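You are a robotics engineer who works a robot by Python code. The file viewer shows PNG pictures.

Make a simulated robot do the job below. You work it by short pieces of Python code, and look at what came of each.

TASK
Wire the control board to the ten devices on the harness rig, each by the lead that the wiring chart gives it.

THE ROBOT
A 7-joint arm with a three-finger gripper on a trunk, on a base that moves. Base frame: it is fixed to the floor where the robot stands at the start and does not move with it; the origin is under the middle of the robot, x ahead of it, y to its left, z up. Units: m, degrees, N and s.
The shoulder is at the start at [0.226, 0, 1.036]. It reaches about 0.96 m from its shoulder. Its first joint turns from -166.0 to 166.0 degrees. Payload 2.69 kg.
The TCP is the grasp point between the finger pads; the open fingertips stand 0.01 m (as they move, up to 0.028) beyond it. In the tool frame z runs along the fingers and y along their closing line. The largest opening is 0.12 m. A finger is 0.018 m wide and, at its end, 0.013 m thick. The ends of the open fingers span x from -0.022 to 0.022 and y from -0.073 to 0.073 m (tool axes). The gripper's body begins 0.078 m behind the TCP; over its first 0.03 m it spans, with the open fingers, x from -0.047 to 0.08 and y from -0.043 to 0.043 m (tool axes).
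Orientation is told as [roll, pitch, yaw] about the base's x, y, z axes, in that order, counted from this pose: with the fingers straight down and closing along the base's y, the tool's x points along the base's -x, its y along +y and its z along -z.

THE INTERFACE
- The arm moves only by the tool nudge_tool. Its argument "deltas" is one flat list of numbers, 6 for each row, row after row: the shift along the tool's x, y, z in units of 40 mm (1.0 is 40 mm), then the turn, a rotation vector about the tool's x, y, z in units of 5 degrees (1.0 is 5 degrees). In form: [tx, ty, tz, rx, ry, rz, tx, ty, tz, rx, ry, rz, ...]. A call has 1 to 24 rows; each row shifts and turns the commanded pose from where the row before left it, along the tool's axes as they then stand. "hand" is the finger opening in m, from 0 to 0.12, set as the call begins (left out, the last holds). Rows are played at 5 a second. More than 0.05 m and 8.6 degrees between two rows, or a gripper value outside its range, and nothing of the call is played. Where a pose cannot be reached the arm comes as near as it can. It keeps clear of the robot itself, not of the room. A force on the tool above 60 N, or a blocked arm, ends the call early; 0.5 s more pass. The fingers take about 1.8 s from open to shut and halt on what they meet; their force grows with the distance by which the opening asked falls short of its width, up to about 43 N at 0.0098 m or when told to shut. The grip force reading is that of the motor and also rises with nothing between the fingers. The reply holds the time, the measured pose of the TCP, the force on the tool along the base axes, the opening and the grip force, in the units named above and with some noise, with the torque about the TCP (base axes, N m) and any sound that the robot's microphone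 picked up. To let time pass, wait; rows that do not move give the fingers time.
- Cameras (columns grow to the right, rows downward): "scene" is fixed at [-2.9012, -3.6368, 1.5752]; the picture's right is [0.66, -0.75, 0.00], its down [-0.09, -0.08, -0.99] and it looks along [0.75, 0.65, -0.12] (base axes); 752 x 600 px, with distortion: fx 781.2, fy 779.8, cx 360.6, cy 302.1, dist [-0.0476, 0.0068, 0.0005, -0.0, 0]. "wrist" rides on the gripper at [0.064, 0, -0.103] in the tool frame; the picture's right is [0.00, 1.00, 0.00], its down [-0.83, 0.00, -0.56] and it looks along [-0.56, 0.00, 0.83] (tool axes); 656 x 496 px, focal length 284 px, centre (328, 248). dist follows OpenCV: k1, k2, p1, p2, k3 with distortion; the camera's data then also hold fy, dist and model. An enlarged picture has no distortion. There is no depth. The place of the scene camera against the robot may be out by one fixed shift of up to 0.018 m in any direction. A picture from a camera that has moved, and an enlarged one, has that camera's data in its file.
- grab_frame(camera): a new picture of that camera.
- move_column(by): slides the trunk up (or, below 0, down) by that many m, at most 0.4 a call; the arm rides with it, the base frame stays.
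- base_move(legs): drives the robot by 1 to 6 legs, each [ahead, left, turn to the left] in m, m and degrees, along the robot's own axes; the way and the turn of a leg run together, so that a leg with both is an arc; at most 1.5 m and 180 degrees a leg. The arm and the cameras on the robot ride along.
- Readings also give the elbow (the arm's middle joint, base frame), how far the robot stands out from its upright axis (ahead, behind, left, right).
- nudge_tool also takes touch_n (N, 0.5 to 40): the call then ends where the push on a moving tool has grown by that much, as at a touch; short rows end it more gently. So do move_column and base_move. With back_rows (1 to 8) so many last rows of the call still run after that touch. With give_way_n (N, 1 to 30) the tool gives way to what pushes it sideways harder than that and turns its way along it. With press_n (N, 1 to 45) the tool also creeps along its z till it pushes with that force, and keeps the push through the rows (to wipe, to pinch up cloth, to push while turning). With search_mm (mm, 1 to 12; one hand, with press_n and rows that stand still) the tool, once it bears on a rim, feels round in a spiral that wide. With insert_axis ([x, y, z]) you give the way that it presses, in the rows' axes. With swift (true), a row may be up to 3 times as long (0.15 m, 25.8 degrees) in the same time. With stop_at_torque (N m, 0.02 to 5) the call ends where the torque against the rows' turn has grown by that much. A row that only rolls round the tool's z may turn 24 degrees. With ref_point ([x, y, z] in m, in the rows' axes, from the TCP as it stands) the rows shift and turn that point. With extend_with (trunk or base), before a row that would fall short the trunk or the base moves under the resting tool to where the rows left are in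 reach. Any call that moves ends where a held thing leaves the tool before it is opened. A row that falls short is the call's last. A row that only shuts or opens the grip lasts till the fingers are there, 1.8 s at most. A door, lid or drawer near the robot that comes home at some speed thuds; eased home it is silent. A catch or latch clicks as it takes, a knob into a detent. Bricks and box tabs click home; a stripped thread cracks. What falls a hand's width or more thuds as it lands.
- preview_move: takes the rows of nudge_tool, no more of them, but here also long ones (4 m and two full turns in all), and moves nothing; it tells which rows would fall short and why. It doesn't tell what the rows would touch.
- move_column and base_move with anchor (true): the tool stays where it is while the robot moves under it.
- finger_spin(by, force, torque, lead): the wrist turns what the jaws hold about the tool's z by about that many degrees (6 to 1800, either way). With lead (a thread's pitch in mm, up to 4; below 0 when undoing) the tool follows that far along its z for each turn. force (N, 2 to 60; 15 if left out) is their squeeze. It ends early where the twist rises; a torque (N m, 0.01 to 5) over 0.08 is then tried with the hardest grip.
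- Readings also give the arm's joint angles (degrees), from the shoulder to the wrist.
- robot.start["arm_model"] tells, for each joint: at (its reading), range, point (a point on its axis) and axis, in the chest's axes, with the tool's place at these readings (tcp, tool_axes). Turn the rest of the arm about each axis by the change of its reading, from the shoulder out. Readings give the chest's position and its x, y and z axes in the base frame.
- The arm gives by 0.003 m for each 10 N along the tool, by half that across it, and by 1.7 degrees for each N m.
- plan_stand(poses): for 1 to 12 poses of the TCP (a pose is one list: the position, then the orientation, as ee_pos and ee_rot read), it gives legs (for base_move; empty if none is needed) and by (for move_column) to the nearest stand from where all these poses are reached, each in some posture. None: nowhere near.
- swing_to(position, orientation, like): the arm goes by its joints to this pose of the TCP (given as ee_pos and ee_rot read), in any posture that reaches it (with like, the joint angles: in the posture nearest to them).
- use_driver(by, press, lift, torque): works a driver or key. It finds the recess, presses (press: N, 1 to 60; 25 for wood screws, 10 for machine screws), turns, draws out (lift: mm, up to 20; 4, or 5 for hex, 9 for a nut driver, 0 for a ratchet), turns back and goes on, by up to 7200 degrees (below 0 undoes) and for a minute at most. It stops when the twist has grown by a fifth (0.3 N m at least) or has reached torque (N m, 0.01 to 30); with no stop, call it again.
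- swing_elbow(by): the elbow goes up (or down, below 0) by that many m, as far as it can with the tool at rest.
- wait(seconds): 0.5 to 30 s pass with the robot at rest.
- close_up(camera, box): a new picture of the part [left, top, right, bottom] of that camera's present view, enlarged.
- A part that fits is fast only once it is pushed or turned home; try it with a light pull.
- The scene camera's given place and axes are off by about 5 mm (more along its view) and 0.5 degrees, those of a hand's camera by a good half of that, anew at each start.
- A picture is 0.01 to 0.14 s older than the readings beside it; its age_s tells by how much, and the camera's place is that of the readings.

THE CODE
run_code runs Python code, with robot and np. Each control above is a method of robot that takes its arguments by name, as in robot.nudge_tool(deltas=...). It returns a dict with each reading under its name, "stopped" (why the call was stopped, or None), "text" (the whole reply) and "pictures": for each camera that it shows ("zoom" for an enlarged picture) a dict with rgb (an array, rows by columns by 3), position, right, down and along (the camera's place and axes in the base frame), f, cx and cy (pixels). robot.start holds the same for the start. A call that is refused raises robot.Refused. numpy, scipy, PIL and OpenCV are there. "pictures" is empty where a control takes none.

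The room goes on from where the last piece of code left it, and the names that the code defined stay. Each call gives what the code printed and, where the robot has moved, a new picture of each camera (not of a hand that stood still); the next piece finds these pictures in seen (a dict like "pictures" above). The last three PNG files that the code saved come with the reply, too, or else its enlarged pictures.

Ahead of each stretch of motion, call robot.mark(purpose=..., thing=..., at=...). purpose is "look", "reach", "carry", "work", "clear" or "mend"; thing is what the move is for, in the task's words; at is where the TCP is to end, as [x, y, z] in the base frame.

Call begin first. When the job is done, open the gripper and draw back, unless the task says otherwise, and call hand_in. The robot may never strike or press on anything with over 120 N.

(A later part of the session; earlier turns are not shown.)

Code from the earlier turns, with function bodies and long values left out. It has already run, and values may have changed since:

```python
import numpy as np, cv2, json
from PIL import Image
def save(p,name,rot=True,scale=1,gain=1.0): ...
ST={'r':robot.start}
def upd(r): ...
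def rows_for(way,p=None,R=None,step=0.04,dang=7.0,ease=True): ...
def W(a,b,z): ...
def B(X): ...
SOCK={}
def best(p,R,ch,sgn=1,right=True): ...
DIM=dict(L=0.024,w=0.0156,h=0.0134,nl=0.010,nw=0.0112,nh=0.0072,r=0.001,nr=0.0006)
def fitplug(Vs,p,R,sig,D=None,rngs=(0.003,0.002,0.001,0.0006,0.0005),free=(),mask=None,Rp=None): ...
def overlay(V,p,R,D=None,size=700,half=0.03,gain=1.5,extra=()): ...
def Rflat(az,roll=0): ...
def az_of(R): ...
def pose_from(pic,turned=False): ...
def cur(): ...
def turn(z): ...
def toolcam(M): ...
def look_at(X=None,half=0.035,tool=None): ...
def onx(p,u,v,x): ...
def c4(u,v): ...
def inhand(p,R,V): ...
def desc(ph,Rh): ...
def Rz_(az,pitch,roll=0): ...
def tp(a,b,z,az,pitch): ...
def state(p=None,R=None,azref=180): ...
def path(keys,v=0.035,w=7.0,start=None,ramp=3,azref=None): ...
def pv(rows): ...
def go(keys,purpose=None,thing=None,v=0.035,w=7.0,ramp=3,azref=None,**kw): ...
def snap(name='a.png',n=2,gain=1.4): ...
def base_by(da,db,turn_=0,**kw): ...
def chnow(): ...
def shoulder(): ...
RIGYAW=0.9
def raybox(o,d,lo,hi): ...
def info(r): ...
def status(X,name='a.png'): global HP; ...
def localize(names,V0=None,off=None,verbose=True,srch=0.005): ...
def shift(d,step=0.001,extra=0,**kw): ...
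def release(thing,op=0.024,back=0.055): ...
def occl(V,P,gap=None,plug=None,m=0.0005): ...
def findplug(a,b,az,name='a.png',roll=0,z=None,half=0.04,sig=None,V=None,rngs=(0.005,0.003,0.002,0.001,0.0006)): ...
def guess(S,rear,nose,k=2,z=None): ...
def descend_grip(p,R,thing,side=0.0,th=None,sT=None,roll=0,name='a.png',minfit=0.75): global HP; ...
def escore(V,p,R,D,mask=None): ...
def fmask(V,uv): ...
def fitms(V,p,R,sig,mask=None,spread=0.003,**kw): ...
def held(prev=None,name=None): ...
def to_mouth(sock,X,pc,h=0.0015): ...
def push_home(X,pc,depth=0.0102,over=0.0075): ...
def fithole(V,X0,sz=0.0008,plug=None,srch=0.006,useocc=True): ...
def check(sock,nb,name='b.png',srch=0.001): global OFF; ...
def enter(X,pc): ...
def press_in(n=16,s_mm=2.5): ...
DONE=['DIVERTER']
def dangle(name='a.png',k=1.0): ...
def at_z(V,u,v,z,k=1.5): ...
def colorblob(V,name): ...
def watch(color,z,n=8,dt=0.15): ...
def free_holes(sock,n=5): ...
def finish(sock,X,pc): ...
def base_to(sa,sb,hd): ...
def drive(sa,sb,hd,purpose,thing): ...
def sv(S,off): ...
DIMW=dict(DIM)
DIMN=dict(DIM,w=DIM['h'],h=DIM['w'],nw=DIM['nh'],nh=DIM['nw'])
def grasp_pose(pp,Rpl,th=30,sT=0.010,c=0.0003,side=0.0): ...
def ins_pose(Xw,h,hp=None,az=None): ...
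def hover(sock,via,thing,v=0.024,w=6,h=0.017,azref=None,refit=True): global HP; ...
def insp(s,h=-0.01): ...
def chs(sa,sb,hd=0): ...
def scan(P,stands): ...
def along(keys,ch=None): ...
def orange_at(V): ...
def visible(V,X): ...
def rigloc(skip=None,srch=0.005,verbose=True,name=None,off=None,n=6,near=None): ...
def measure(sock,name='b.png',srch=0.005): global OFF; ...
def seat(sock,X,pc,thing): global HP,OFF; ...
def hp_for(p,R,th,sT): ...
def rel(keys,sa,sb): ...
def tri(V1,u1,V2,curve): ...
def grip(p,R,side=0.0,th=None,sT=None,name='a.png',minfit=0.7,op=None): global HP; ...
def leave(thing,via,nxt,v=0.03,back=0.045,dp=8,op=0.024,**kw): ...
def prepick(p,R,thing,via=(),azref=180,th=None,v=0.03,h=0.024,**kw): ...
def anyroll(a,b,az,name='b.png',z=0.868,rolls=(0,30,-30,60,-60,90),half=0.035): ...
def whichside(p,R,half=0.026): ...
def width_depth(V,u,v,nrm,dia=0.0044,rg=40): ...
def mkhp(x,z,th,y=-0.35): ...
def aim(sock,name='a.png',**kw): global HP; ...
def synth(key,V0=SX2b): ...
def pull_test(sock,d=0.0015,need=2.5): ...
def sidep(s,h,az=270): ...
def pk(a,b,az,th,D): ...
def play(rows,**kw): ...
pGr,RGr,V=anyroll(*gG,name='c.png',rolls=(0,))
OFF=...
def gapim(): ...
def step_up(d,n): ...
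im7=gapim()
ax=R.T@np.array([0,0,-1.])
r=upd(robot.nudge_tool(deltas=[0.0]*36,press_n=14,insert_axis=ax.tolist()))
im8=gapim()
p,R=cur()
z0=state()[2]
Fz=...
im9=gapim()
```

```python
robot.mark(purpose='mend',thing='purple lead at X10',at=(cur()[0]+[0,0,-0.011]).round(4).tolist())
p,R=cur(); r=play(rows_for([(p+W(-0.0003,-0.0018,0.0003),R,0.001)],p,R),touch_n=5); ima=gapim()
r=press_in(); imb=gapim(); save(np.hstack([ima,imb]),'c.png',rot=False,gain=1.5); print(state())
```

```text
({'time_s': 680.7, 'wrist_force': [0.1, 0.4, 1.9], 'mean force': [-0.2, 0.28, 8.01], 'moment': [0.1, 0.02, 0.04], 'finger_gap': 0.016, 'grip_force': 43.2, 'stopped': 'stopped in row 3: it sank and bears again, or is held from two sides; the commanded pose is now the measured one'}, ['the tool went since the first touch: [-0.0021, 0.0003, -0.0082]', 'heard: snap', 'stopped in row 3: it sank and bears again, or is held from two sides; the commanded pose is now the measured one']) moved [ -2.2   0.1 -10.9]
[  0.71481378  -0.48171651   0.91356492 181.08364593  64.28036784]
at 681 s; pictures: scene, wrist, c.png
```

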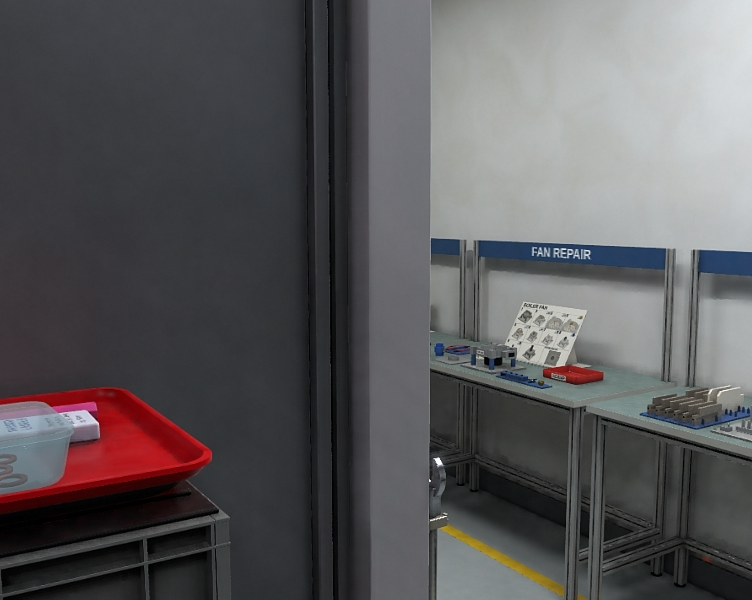

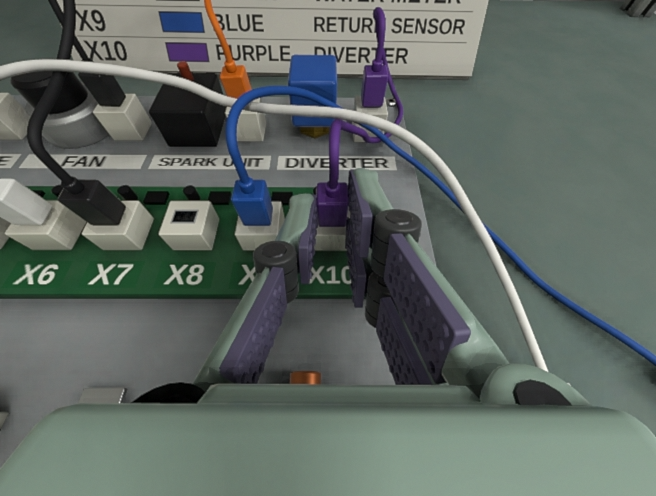

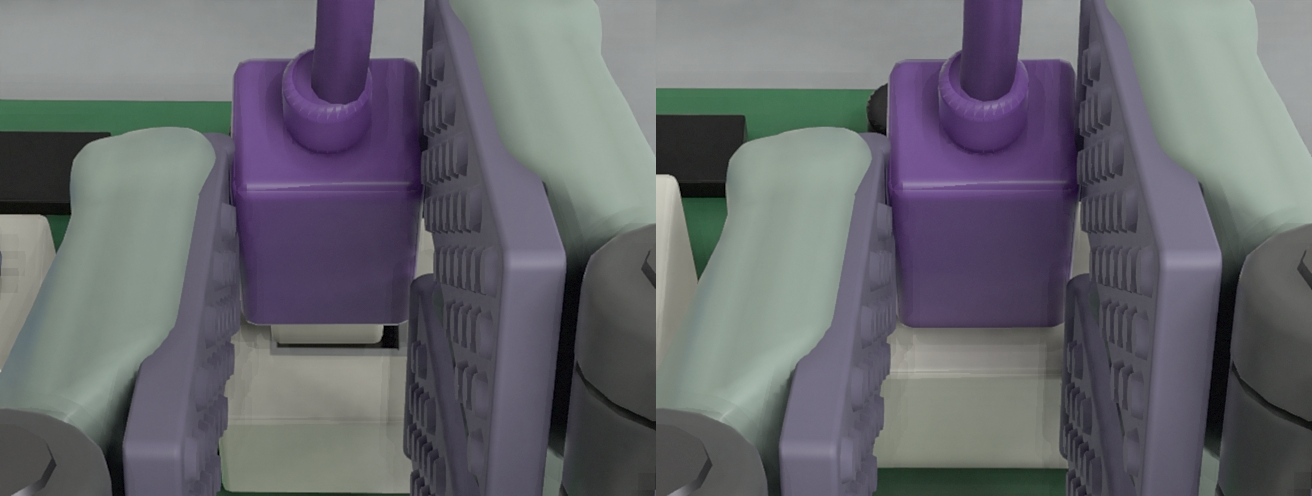

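```python
DONE.append('X10'); AZ=180
via=[(0.63,-0.455,0.975,180,52),(0.575,-0.39,1.02,181,40)]
along(via)
r=leave('purple lead at X10',via,'green lead',back=0.04,dp=5,op=0.025)
S=snap('a.png',2)
```

```text
(0.63, -0.455, 0.975, 180, 52) 14 [107, 99, -76, 133, -103, 49, 38]
(0.575, -0.39, 1.02, 181, 40) 12 [101, 99, -59, 135, -86, 73, 40]
9 rows; t 684.9 tip [  0.5757  -0.3884   1.0181 180.6742  40.0119] F [0.3, -0.2, 0.4] gap 0.0247 0.1 q [85.8, 80.3, -49.0, 135.0, -96.6, 97.0, 41.0]  []
at 685 s; pictures: scene, wrist, a.png
```

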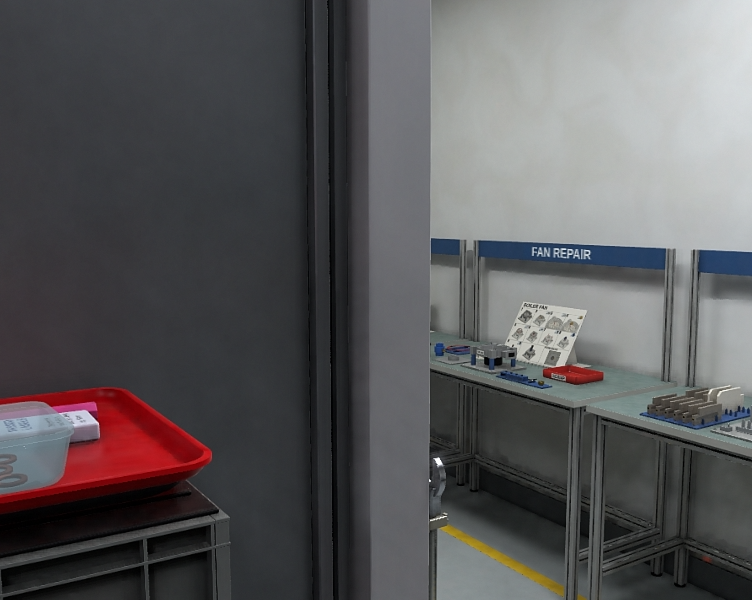

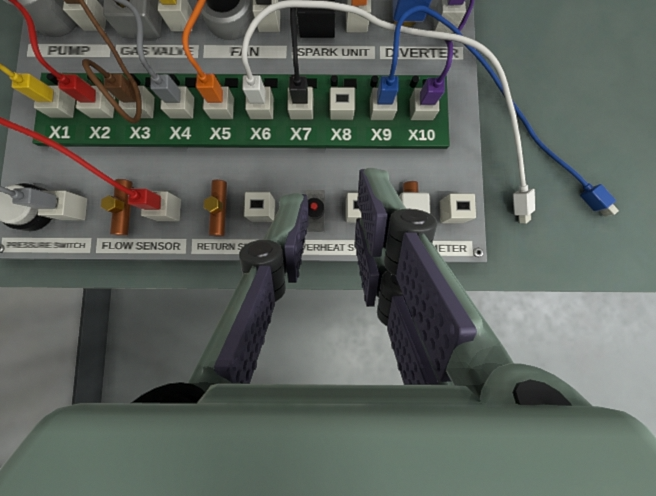

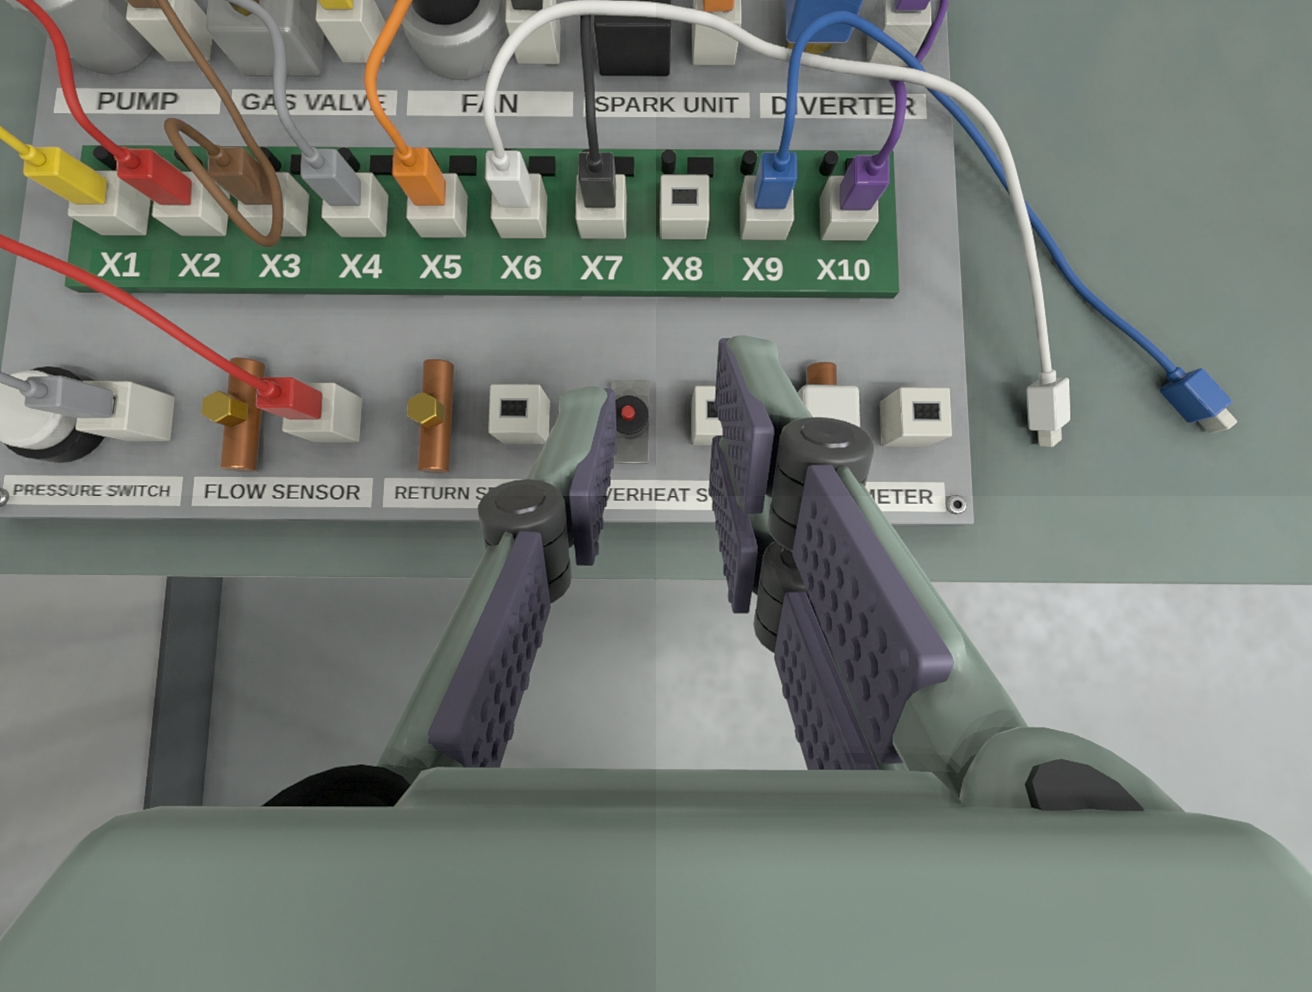

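```python
pWh,RWh,V=anyroll(*guess(S,(1048,384),(1048,442),k=1),name='b.png')
pBl,RBl,V=anyroll(*guess(S,(1182,378),(1222,428),k=1),name='c.png')
def orth(s,half=0.016,k=8000):
    X0=W(*(SOCK[s]+OFF)); V=look_at(X0+[0,0,0.004],0.026); n=int(2*half*k)
    aa,bb=np.meshgrid(half-np.arange(n)/k,half-np.arange(n)/k,indexing='ij')
    P=X0+aa[...,None]*W(np.cos(np.radians(RIGYAW)),np.sin(np.radians(RIGYAW)),0)+bb[...,None]*W(-np.sin(np.radians(RIGYAW)),np.cos(np.radians(RIGYAW)),0)
    d=P-V['position']; z=d@V['along']; u=V['cx']+V['f']*(d@V['right'])/z; v=V['cy']+V['f']*(d@V['down'])/z
    im=cv2.remap(V['rgb'],u.astype(np.float32),v.astype(np.float32),cv2.INTER_LINEAR); c=B(X0-V['position']); return im,c
ims=[]
for s in ['X1','X2','X3','X4','X5','X6','X7','X8','X9','X10']:
    im,c=orth(s); ims.append(im); print(s,c.round(3),round(-c[2]/c[0],2))
Image.fromarray(np.vstack([np.hstack(ims[:5]),np.hstack(ims[5:])])).save('a.png')
```

```text
plug [ 0.6375 -0.5902  0.8725] az 178.3 slope 1.7 roll 99.0 0.88 0.97
plug [ 0.6418 -0.6631  0.8694] az -141.5 slope 0.3 roll 89.8 1.0 0.97
X1 [ 0.175  0.28  -0.261] 1.49
X2 [ 0.175  0.238 -0.261] 1.49
X3 [ 0.176  0.196 -0.261] 1.48
X4 [ 0.177  0.154 -0.261] 1.47
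X5 [ 0.177  0.112 -0.261] 1.47
X6 [ 0.178  0.071 -0.261] 1.46
X7 [ 0.179  0.029 -0.261] 1.46
X8 [ 0.179 -0.013 -0.261] 1.45
X9 [ 0.18  -0.055 -0.261] 1.45
X10 [ 0.181 -0.096 -0.261] 1.44
at 685 s; pictures: b.png, c.png, a.png
```

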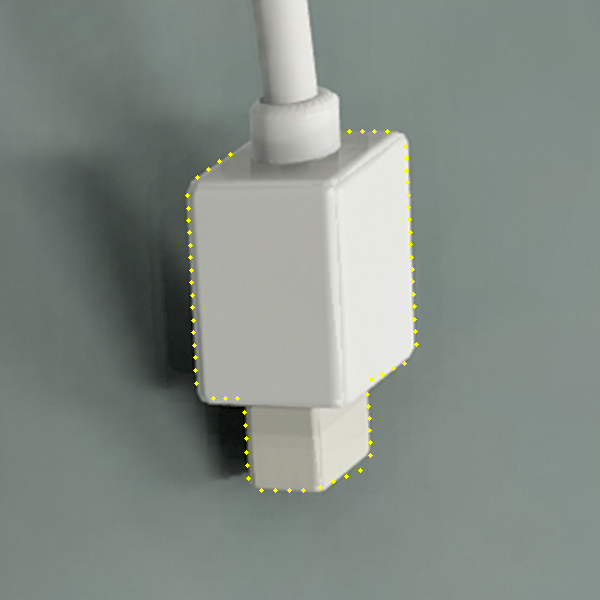

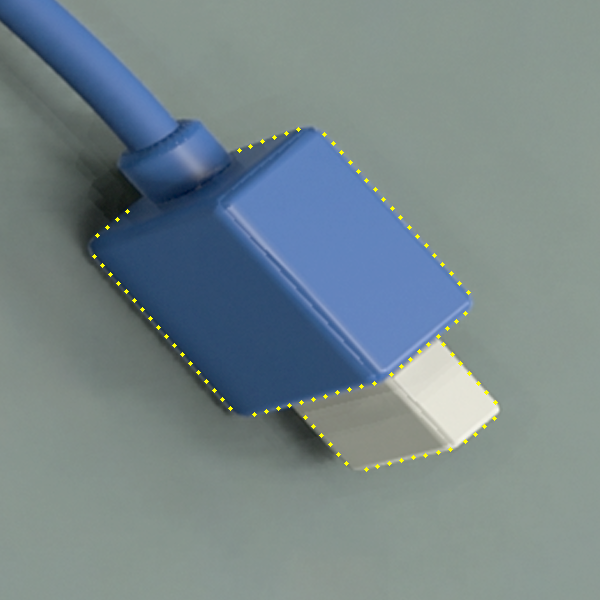

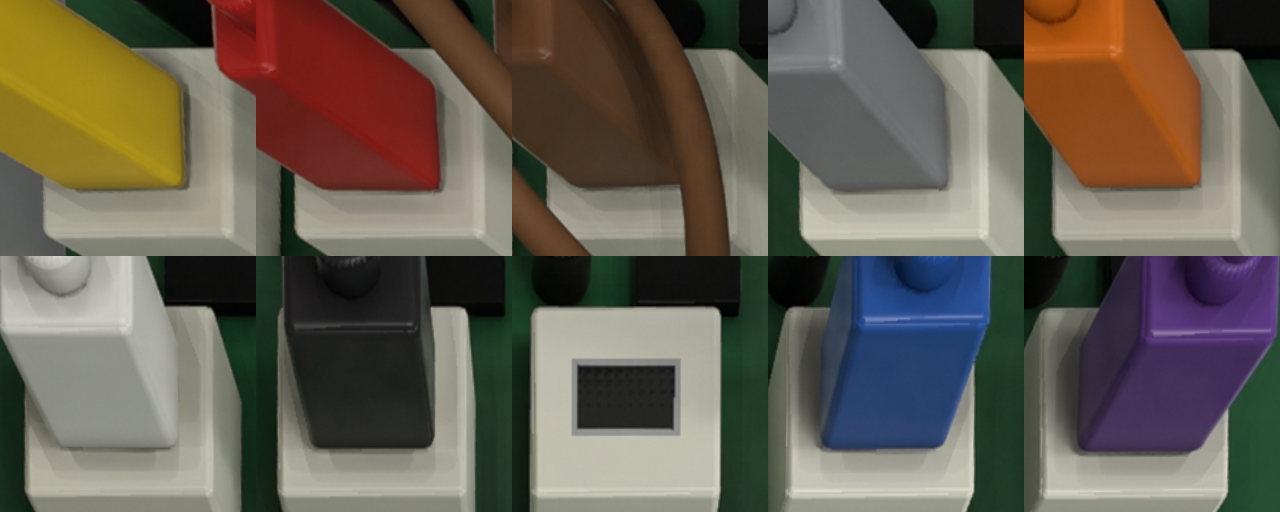

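```python
DIM.update(DIMW); RGf=Rflat(az_of(RGr))
g,Rg=grasp_pose(pGr,RGf,th=32,sT=0.0105); k=state(g,Rg,185); print(k)
ch=chs(0.125,0.09)
keys=[(0.55,0.08,1.03,184,18),(0.57,0.23,0.985,187,-14),(k[0],k[1],k[2]+0.028,k[3],k[4])]
along([(0.54,-0.055,1.02,181,40)]+keys+[tuple(k.round(3))],ch)
along([(0.60,0.265,0.91,188,-22),(0.63,0.265,1.02,192,15),(0.67,0.26,1.15,200,46),(0.66,0.25,1.25,210,60),(0.57,0.16,1.305,214,63),(0.505,0.0,1.32,210,62),(0.505,-0.16,1.33,205,62),(0.515,-0.29,1.345,196,62)],ch)
```

```text
[  0.5811538    0.26615874   0.87329329 187.5445469  -32.        ]
(0.54, -0.055, 1.02, 181, 40) 12 [100, 100, -58, 135, -86, 74, 41]
(0.55, 0.08, 1.03, 184, 18) 10 [65, 103, -56, 120, -76, 101, 56]
(0.57, 0.23, 0.985, 187, -14) 4 [31, 109, -79, 88, -59, 109, 57]
(np.float64(0.5811538019418648), np.float64(0.2661587351730366), np.float64(0.9012932906083921), np.float64(187.5445469003488), np.float64(-31.999999999999993)) 5 [17, 106, -99, 69, -49, 110, 47]
(np.float64(0.581), np.float64(0.266), np.float64(0.873), np.float64(187.545), np.float64(-32.0)) 7 [17, 104, -100, 71, -51, 108, 47]
(0.6, 0.265, 0.91, 188, -22) 7 [20, 106, -93, 75, -57, 106, 49]
(0.63, 0.265, 1.02, 192, 15) 9 [30, 102, -64, 98, -87, 106, 58]
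(0.67, 0.26, 1.15, 200, 46) 14 [34, 99, -49, 107, -107, 99, 48]
(0.66, 0.25, 1.25, 210, 60) 17 [31, 94, -33, 107, -111, 98, 34]
(0.57, 0.16, 1.305, 214, 63) 16 [47, 97, -22, 111, -92, 98, 31]
(0.505, 0.0, 1.32, 210, 62) 17 [71, 96, -15, 106, -75, 98, 19]
(0.505, -0.16, 1.33, 205, 62) 16 [84, 97, -20, 87, -70, 98, -3]
(0.515, -0.29, 1.345, 196, 62) 11 [83, 102, -19, 66, -80, 102, -16]
at 685 s; pictures: none, as the robot has not moved
```

```python
r=drive(0.125,0.09,0,'reach','green lead')
r=go(keys,'reach','green lead',v=0.03,azref=185)
S=snap('a.png',2)
```

```text
base [-0.0673, 0.1113, -18.9] t 688.1 shoulder [0.128 0.086 1.038] tip [  0.5419  -0.0634   1.0187 180.3385  40.0381] 
16 rows; t 691.8 tip [  0.5836   0.2645   0.9064 187.4618 -31.9708] F [0.5, 1.0, 1.2] gap 0.0247 0.1 q [15.3, 105.1, -97.8, 68.1, -49.9, 111.1, 47.9]  []
at 692 s; pictures: scene, wrist, a.png
```

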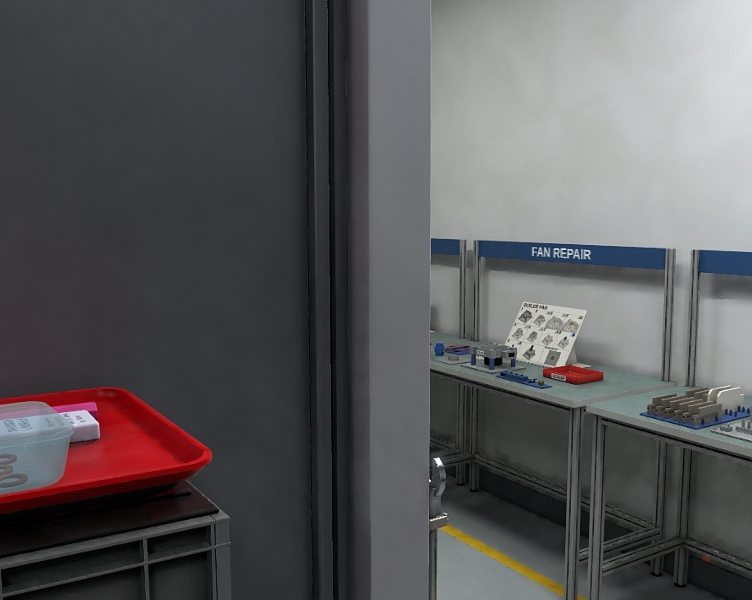

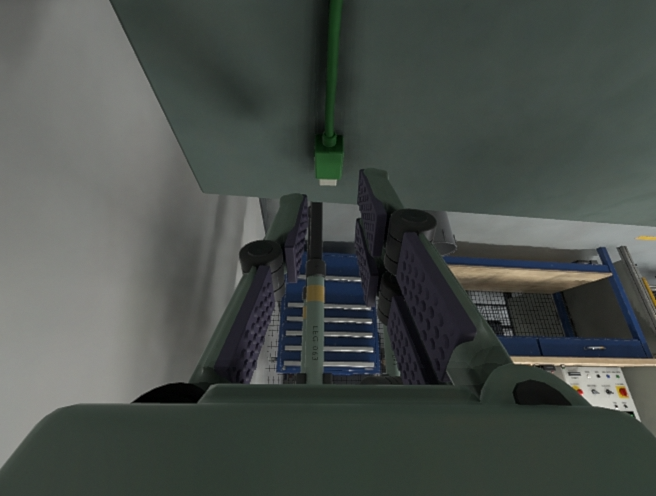

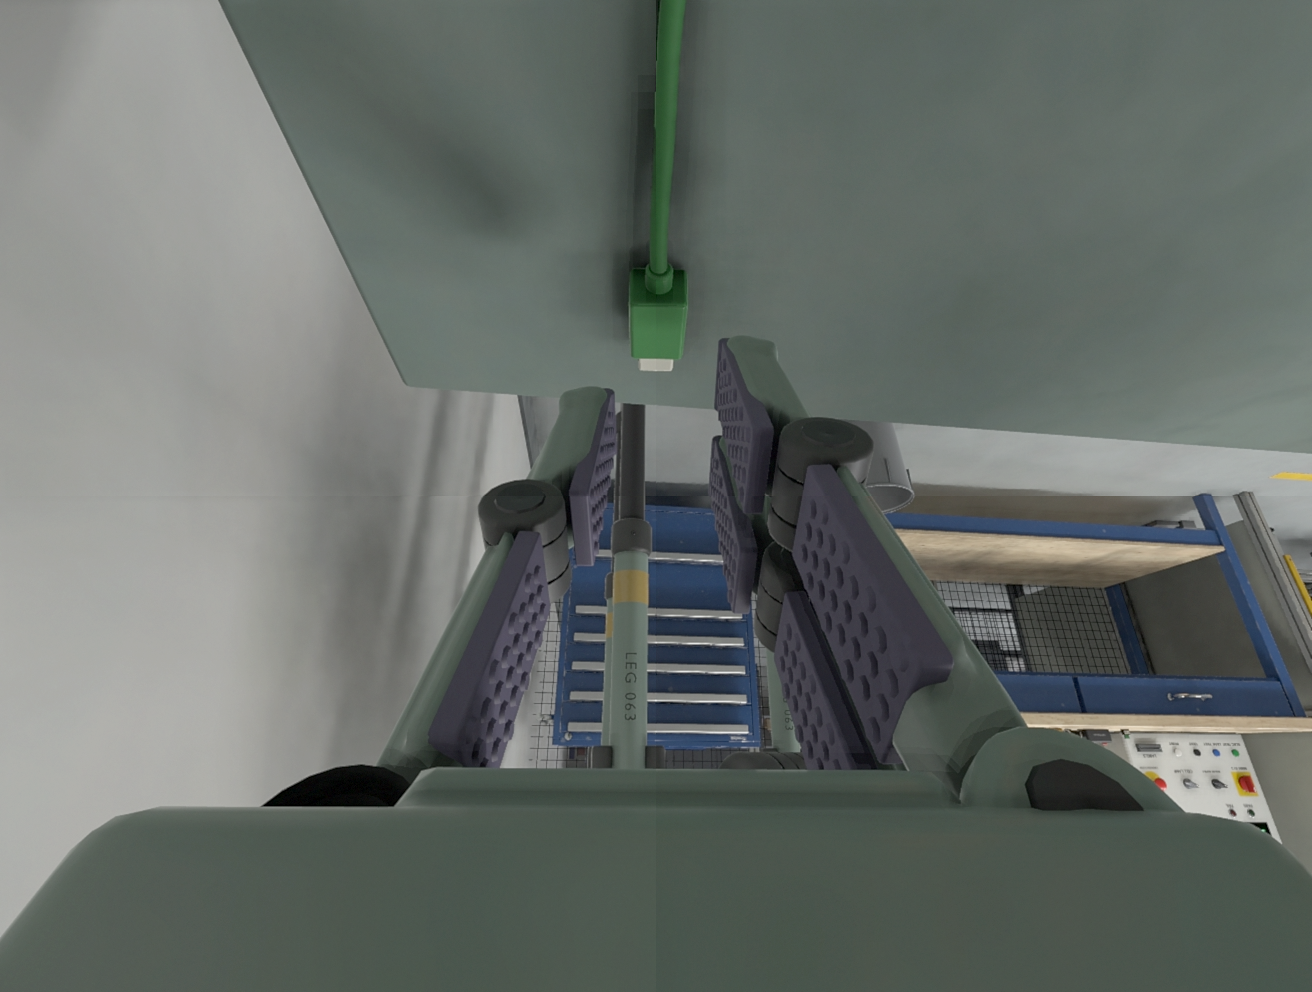

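```python
gG=guess(S,(658,283),(656,366),k=1); p_,R_,V=anyroll(*gG,name='b.png',rolls=(0,))
DIM.update(DIMW)
ok=grip(p_,Rflat(az_of(R_)),th=32,sT=0.0105); print(ok, state(), ST['r']['wrist_force'],ST['r']['joint angles'])
P={'X8':insp('X8'),'lay':tp(0.79,-0.77,1.24,168,60),'pB':pk(0.642,-0.663,218.5,36,DIMN),'pW':pk(0.6375,-0.590,178,36,DIMN),'pG':pk(0.72,-0.66,225,37,DIMN),
   'RET':sidep('RETURN SENSOR',-0.01),'OVH':sidep('OVERHEAT STAT',-0.01),'WAT':sidep('WATER METER',-0.01)}
for st in [(0.16,-0.25,0),(0.2,-0.25,0),(0.18,-0.28,0),(0.18,-0.32,0),(0.15,-0.35,0),(0.22,-0.2,0),(0.14,-0.43,0)]:
    ch=chs(*st); print(st,{k:round(float(best(p,R,ch)[0])) for k,(p,R) in P.items()})
```

```text
plug [0.5946 0.2681 0.8703] az -173.8 slope -0.1 roll 0.2 0.95 0.95
to go [ -0.2   2.1 -32.1] turn 1.1 fit 0.97 0.96 plug [0.5942 0.268  0.8701] up [-0.  0.  1.]
 F [0.35, 0.07, 0.9]
left: along -1.3 across 1.0 z -0.6 1.0 0.9 {'pos': [13.0, 0.9, 26.5], 'theta': np.float64(31.5), 'yaw': np.float64(0.3), 'roll': np.float64(0.1)}
({'time_s': 694.9, 'wrist_force': [0.4, -0.3, 0.0], 'mean force': [-0.21, 0.05, 0.29], 'moment': [-0.04, -0.01, -0.02], 'finger_gap': 0.0166, 'grip_force': 42.7}, [])
in hand {'pos': [13.3, -0.4, 25.8], 'theta': np.float64(31.5), 'yaw': np.float64(0.6), 'roll': np.float64(0.1)} 0.86 0.83
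True [  0.58077723   0.26838227   0.87275829 186.36820898 -32.01454559] [0.4, -0.3, 0.0] [15.5, 102.8, -99.2, 69.9, -51.4, 108.1, 48.9]
(0.16, -0.25, 0) {'X8': 16, 'lay': 12, 'pB': 7, 'pW': 0, 'pG': -99, 'RET': 29, 'OVH': 21, 'WAT': 12}
(0.2, -0.25, 0) {'X8': 10, 'lay': 18, 'pB': 5, 'pW': 1, 'pG': 8, 'RET': 29, 'OVH': 22, 'WAT': 14}
(0.18, -0.28, 0) {'X8': 11, 'lay': 19, 'pB': 5, 'pW': 2, 'pG': 8, 'RET': 31, 'OVH': 23, 'WAT': 15}
(0.18, -0.32, 0) {'X8': 8, 'lay': 22, 'pB': 4, 'pW': 1, 'pG': 7, 'RET': 34, 'OVH': 27, 'WAT': 20}
(0.15, -0.35, 0) {'X8': 12, 'lay': 22, 'pB': 3, 'pW': 2, 'pG': 7, 'RET': 34, 'OVH': 29, 'WAT': 21}
(0.22, -0.2, 0) {'X8': 11, 'lay': 11, 'pB': 7, 'pW': 2, 'pG': 10, 'RET': 25, 'OVH': 18, 'WAT': 8}
(0.14, -0.43, 0) {'X8': 14, 'lay': 23, 'pB': 2, 'pW': 2, 'pG': 5, 'RET': 37, 'OVH': 33, 'WAT': 27}
at 695 s; pictures: scene, wrist, b.png, a.png
```

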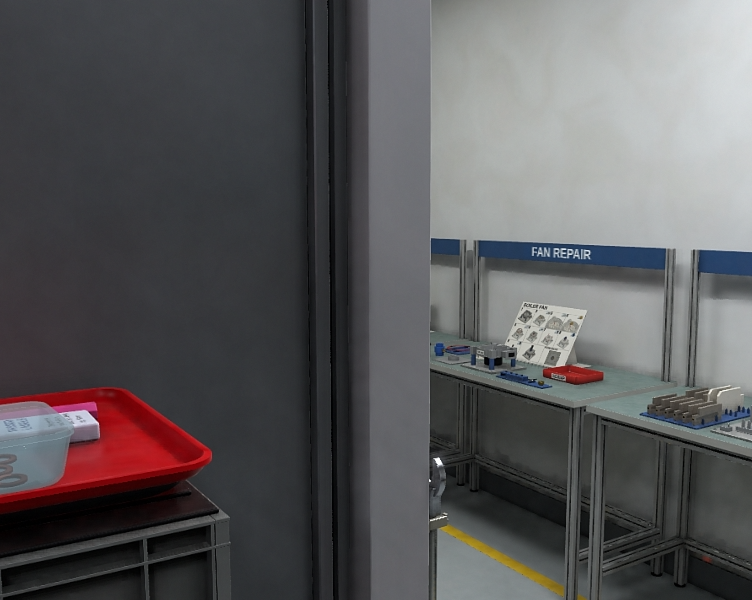

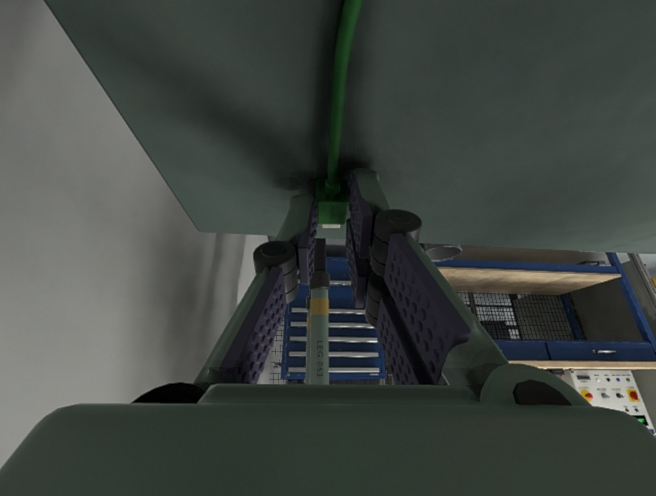

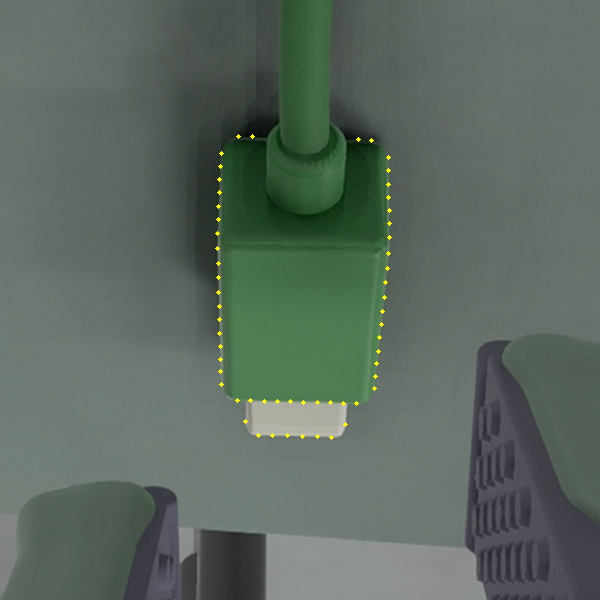

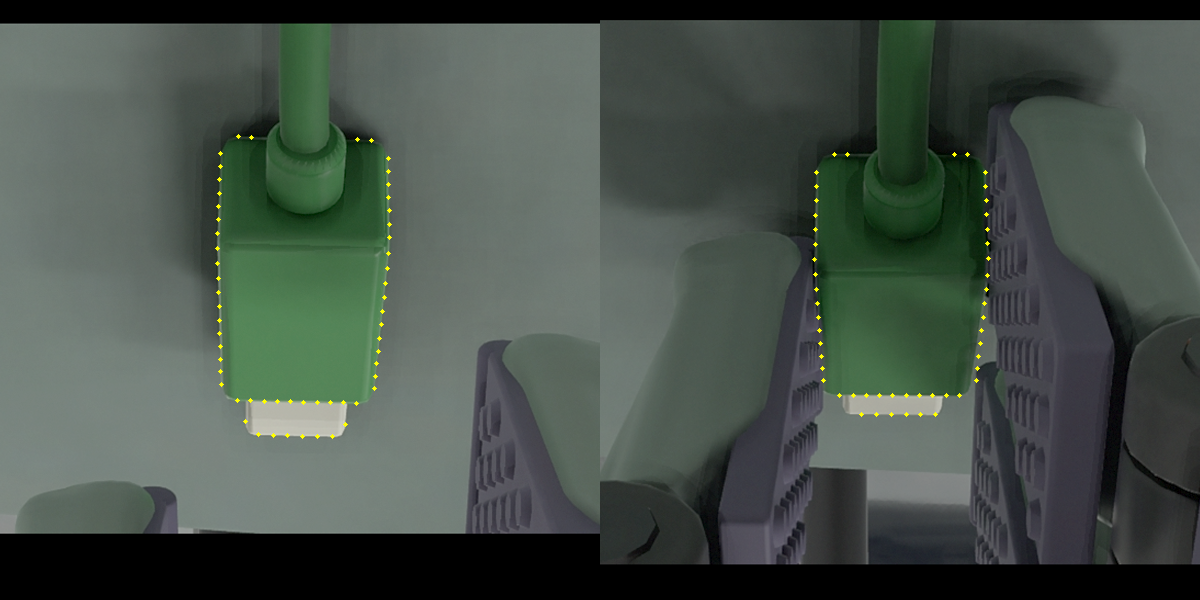

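```python
K1=[(0.59,0.268,0.91,188,-22),(0.63,0.265,1.02,192,15),(0.67,0.26,1.15,200,46),(0.66,0.25,1.25,210,60),(0.57,0.16,1.305,214,63),(0.50,0.0,1.32,210,62),(0.50,-0.16,1.33,205,62),(0.51,-0.28,1.345,196,62)]
r=go(K1,'carry','green lead',v=0.028,w=6,ramp=5,azref=187)
if r is not None and not r['stopped']:
    S_hi=snap('b.png',2)
    r=drive(0.18,-0.26,0,'carry','green lead'); r=upd(robot.wait(seconds=4))
    HP=held(name='c.png'); S=snap('a.png',2); print(state())
```

```text
43 rows; t 704.9 tip [  0.5114  -0.2806   1.3391 196.0163  61.8947] F [0.3, -0.5, 0.4] gap 0.0161 43.0 q [85.5, 100.6, -21.3, 71.4, -76.8, 99.6, -12.8]  []
base [-0.1226, -0.2252, -17.7] t 711.3 shoulder [ 0.182 -0.252  1.037] tip [  0.5735  -0.6116   1.3396 196.8377  61.9676] 
in hand {'pos': [12.6, -0.4, 28.0], 'theta': np.float64(30.0), 'yaw': np.float64(0.5), 'roll': np.float64(0.5)} 0.89 0.95
[  0.5735511   -0.61185795   1.33964871 196.84423146  61.9700027 ]
at 716 s; pictures: scene, wrist, b.png, c.png, a.png
```

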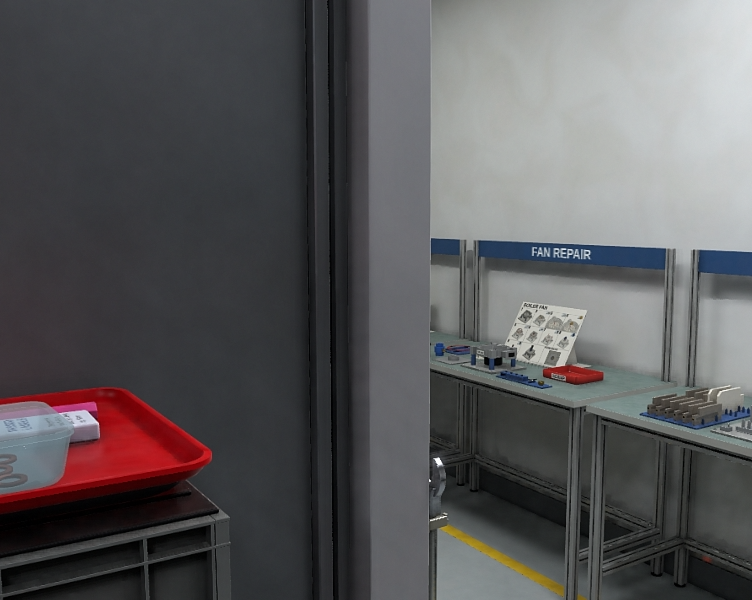

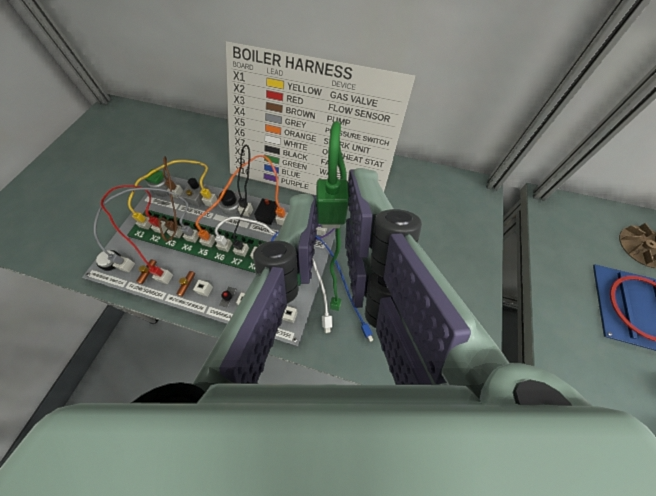

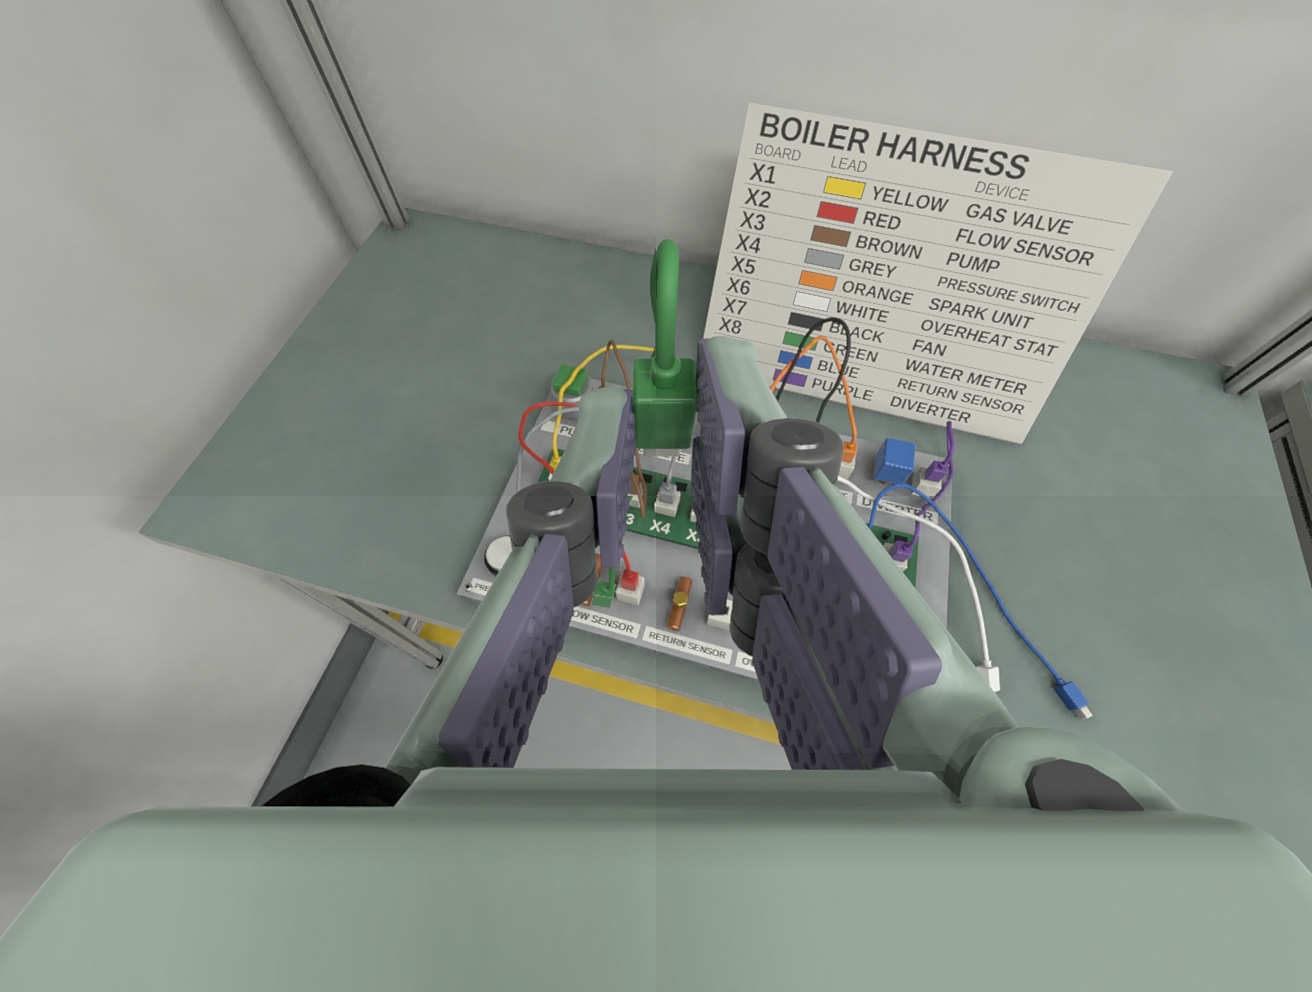

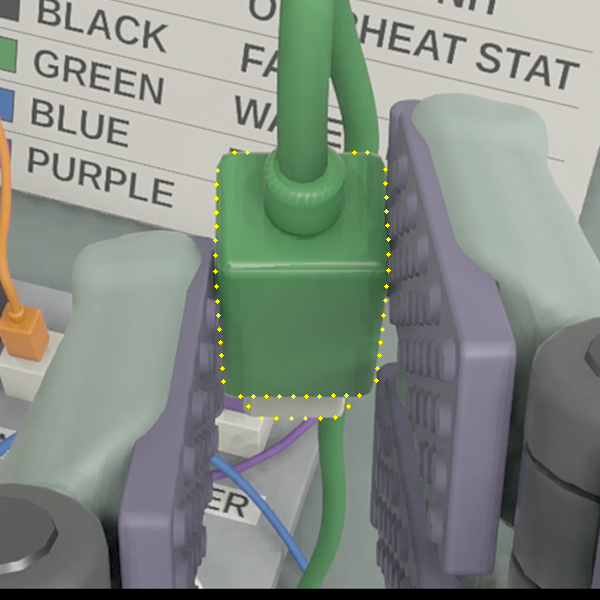

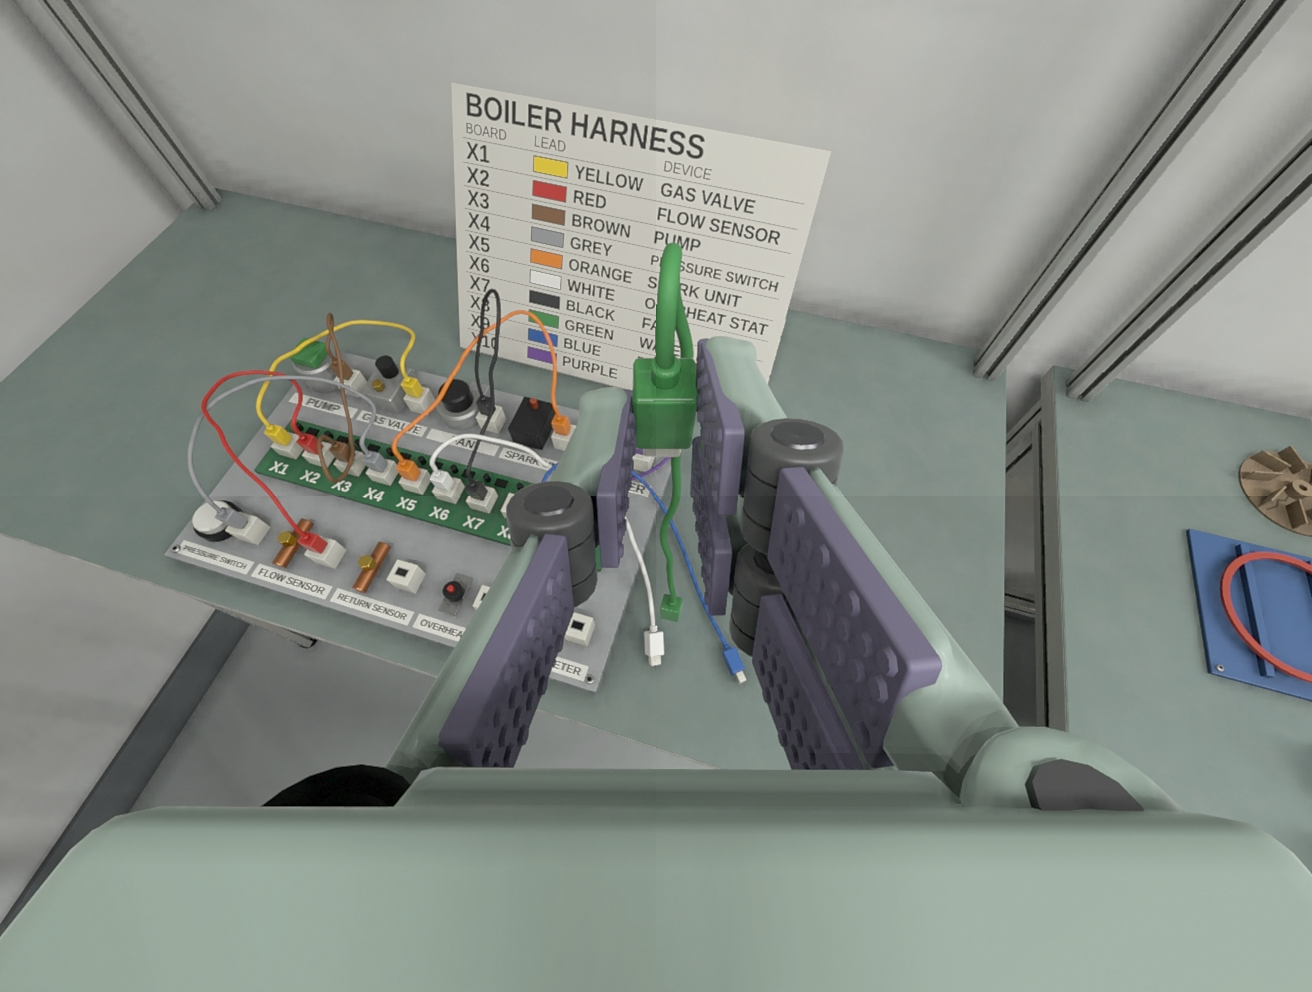

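```python
K2=[(0.67,-0.71,1.32,186,61),(0.765,-0.795,1.26,172,60),(0.775,-0.775,1.205,172,60),(0.765,-0.68,1.145,175,59),(0.73,-0.55,1.09,179,58),(0.703,-0.425,1.035,181,58)]
along(K2); AZ=180
r=hover('X8',K2,'green lead',v=0.022,azref=185,refit=False)
if r is not None:
    HP=held(name='c.png'); S=snap('a.png',2); X,pc=measure('X8')
```

```text
(0.67, -0.71, 1.32, 186, 61) 11 [65, 102, -5, 49, -116, 103, -26]
(0.765, -0.795, 1.26, 172, 60) 7 [57, 106, -3, 26, -137, 84, -32]
(0.775, -0.775, 1.205, 172, 60) 22 [55, 91, -2, 50, -140, 90, -26]
(0.765, -0.68, 1.145, 175, 59) 31 [74, 82, -36, 81, -112, 81, -2]
(0.73, -0.55, 1.09, 179, 58) 36 [83, 76, -47, 108, -109, 79, 15]
(0.703, -0.425, 1.035, 181, 58) 18 [94, 92, -67, 129, -110, 60, 42]
41 rows; t 725.7 tip [  0.7128  -0.3971   0.9425 181.0164  59.9128] F [0.5, 0.5, -0.3] gap 0.0161 42.8 q [86.2, 62.5, -68.7, 134.9, -132.8, 74.5, 34.5]  []
in hand {'pos': [12.5, -0.3, 27.6], 'theta': np.float64(28.6), 'yaw': np.float64(0.8), 'roll': np.float64(0.5)} 0.96 0.85
offset mm [-1.6 -3.8 -1.4] sd/0.1mm [0.13 0.08 0.13] [('X6', 0.87, 0.82), ('X5', 1.0, 0.64), ('FAN', 0.83, 0.69), ('DIVERTER', 0.99, 0.62)]
in hand {'pos': [12.4, -0.4, 27.8], 'theta': np.float64(28.7), 'yaw': np.float64(0.7), 'roll': np.float64(0.8)} 0.96 | hole [ 0.7194 -0.3975  0.8995] vs map [-1.6 -2.9 -1.5] fit 0.96 | nose-hole mm [-1.4  0.4 20.5] axis [-0.025 -0.013 -1.   ]
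at 726 s; pictures: scene, wrist, c.png, a.png, b.png
```

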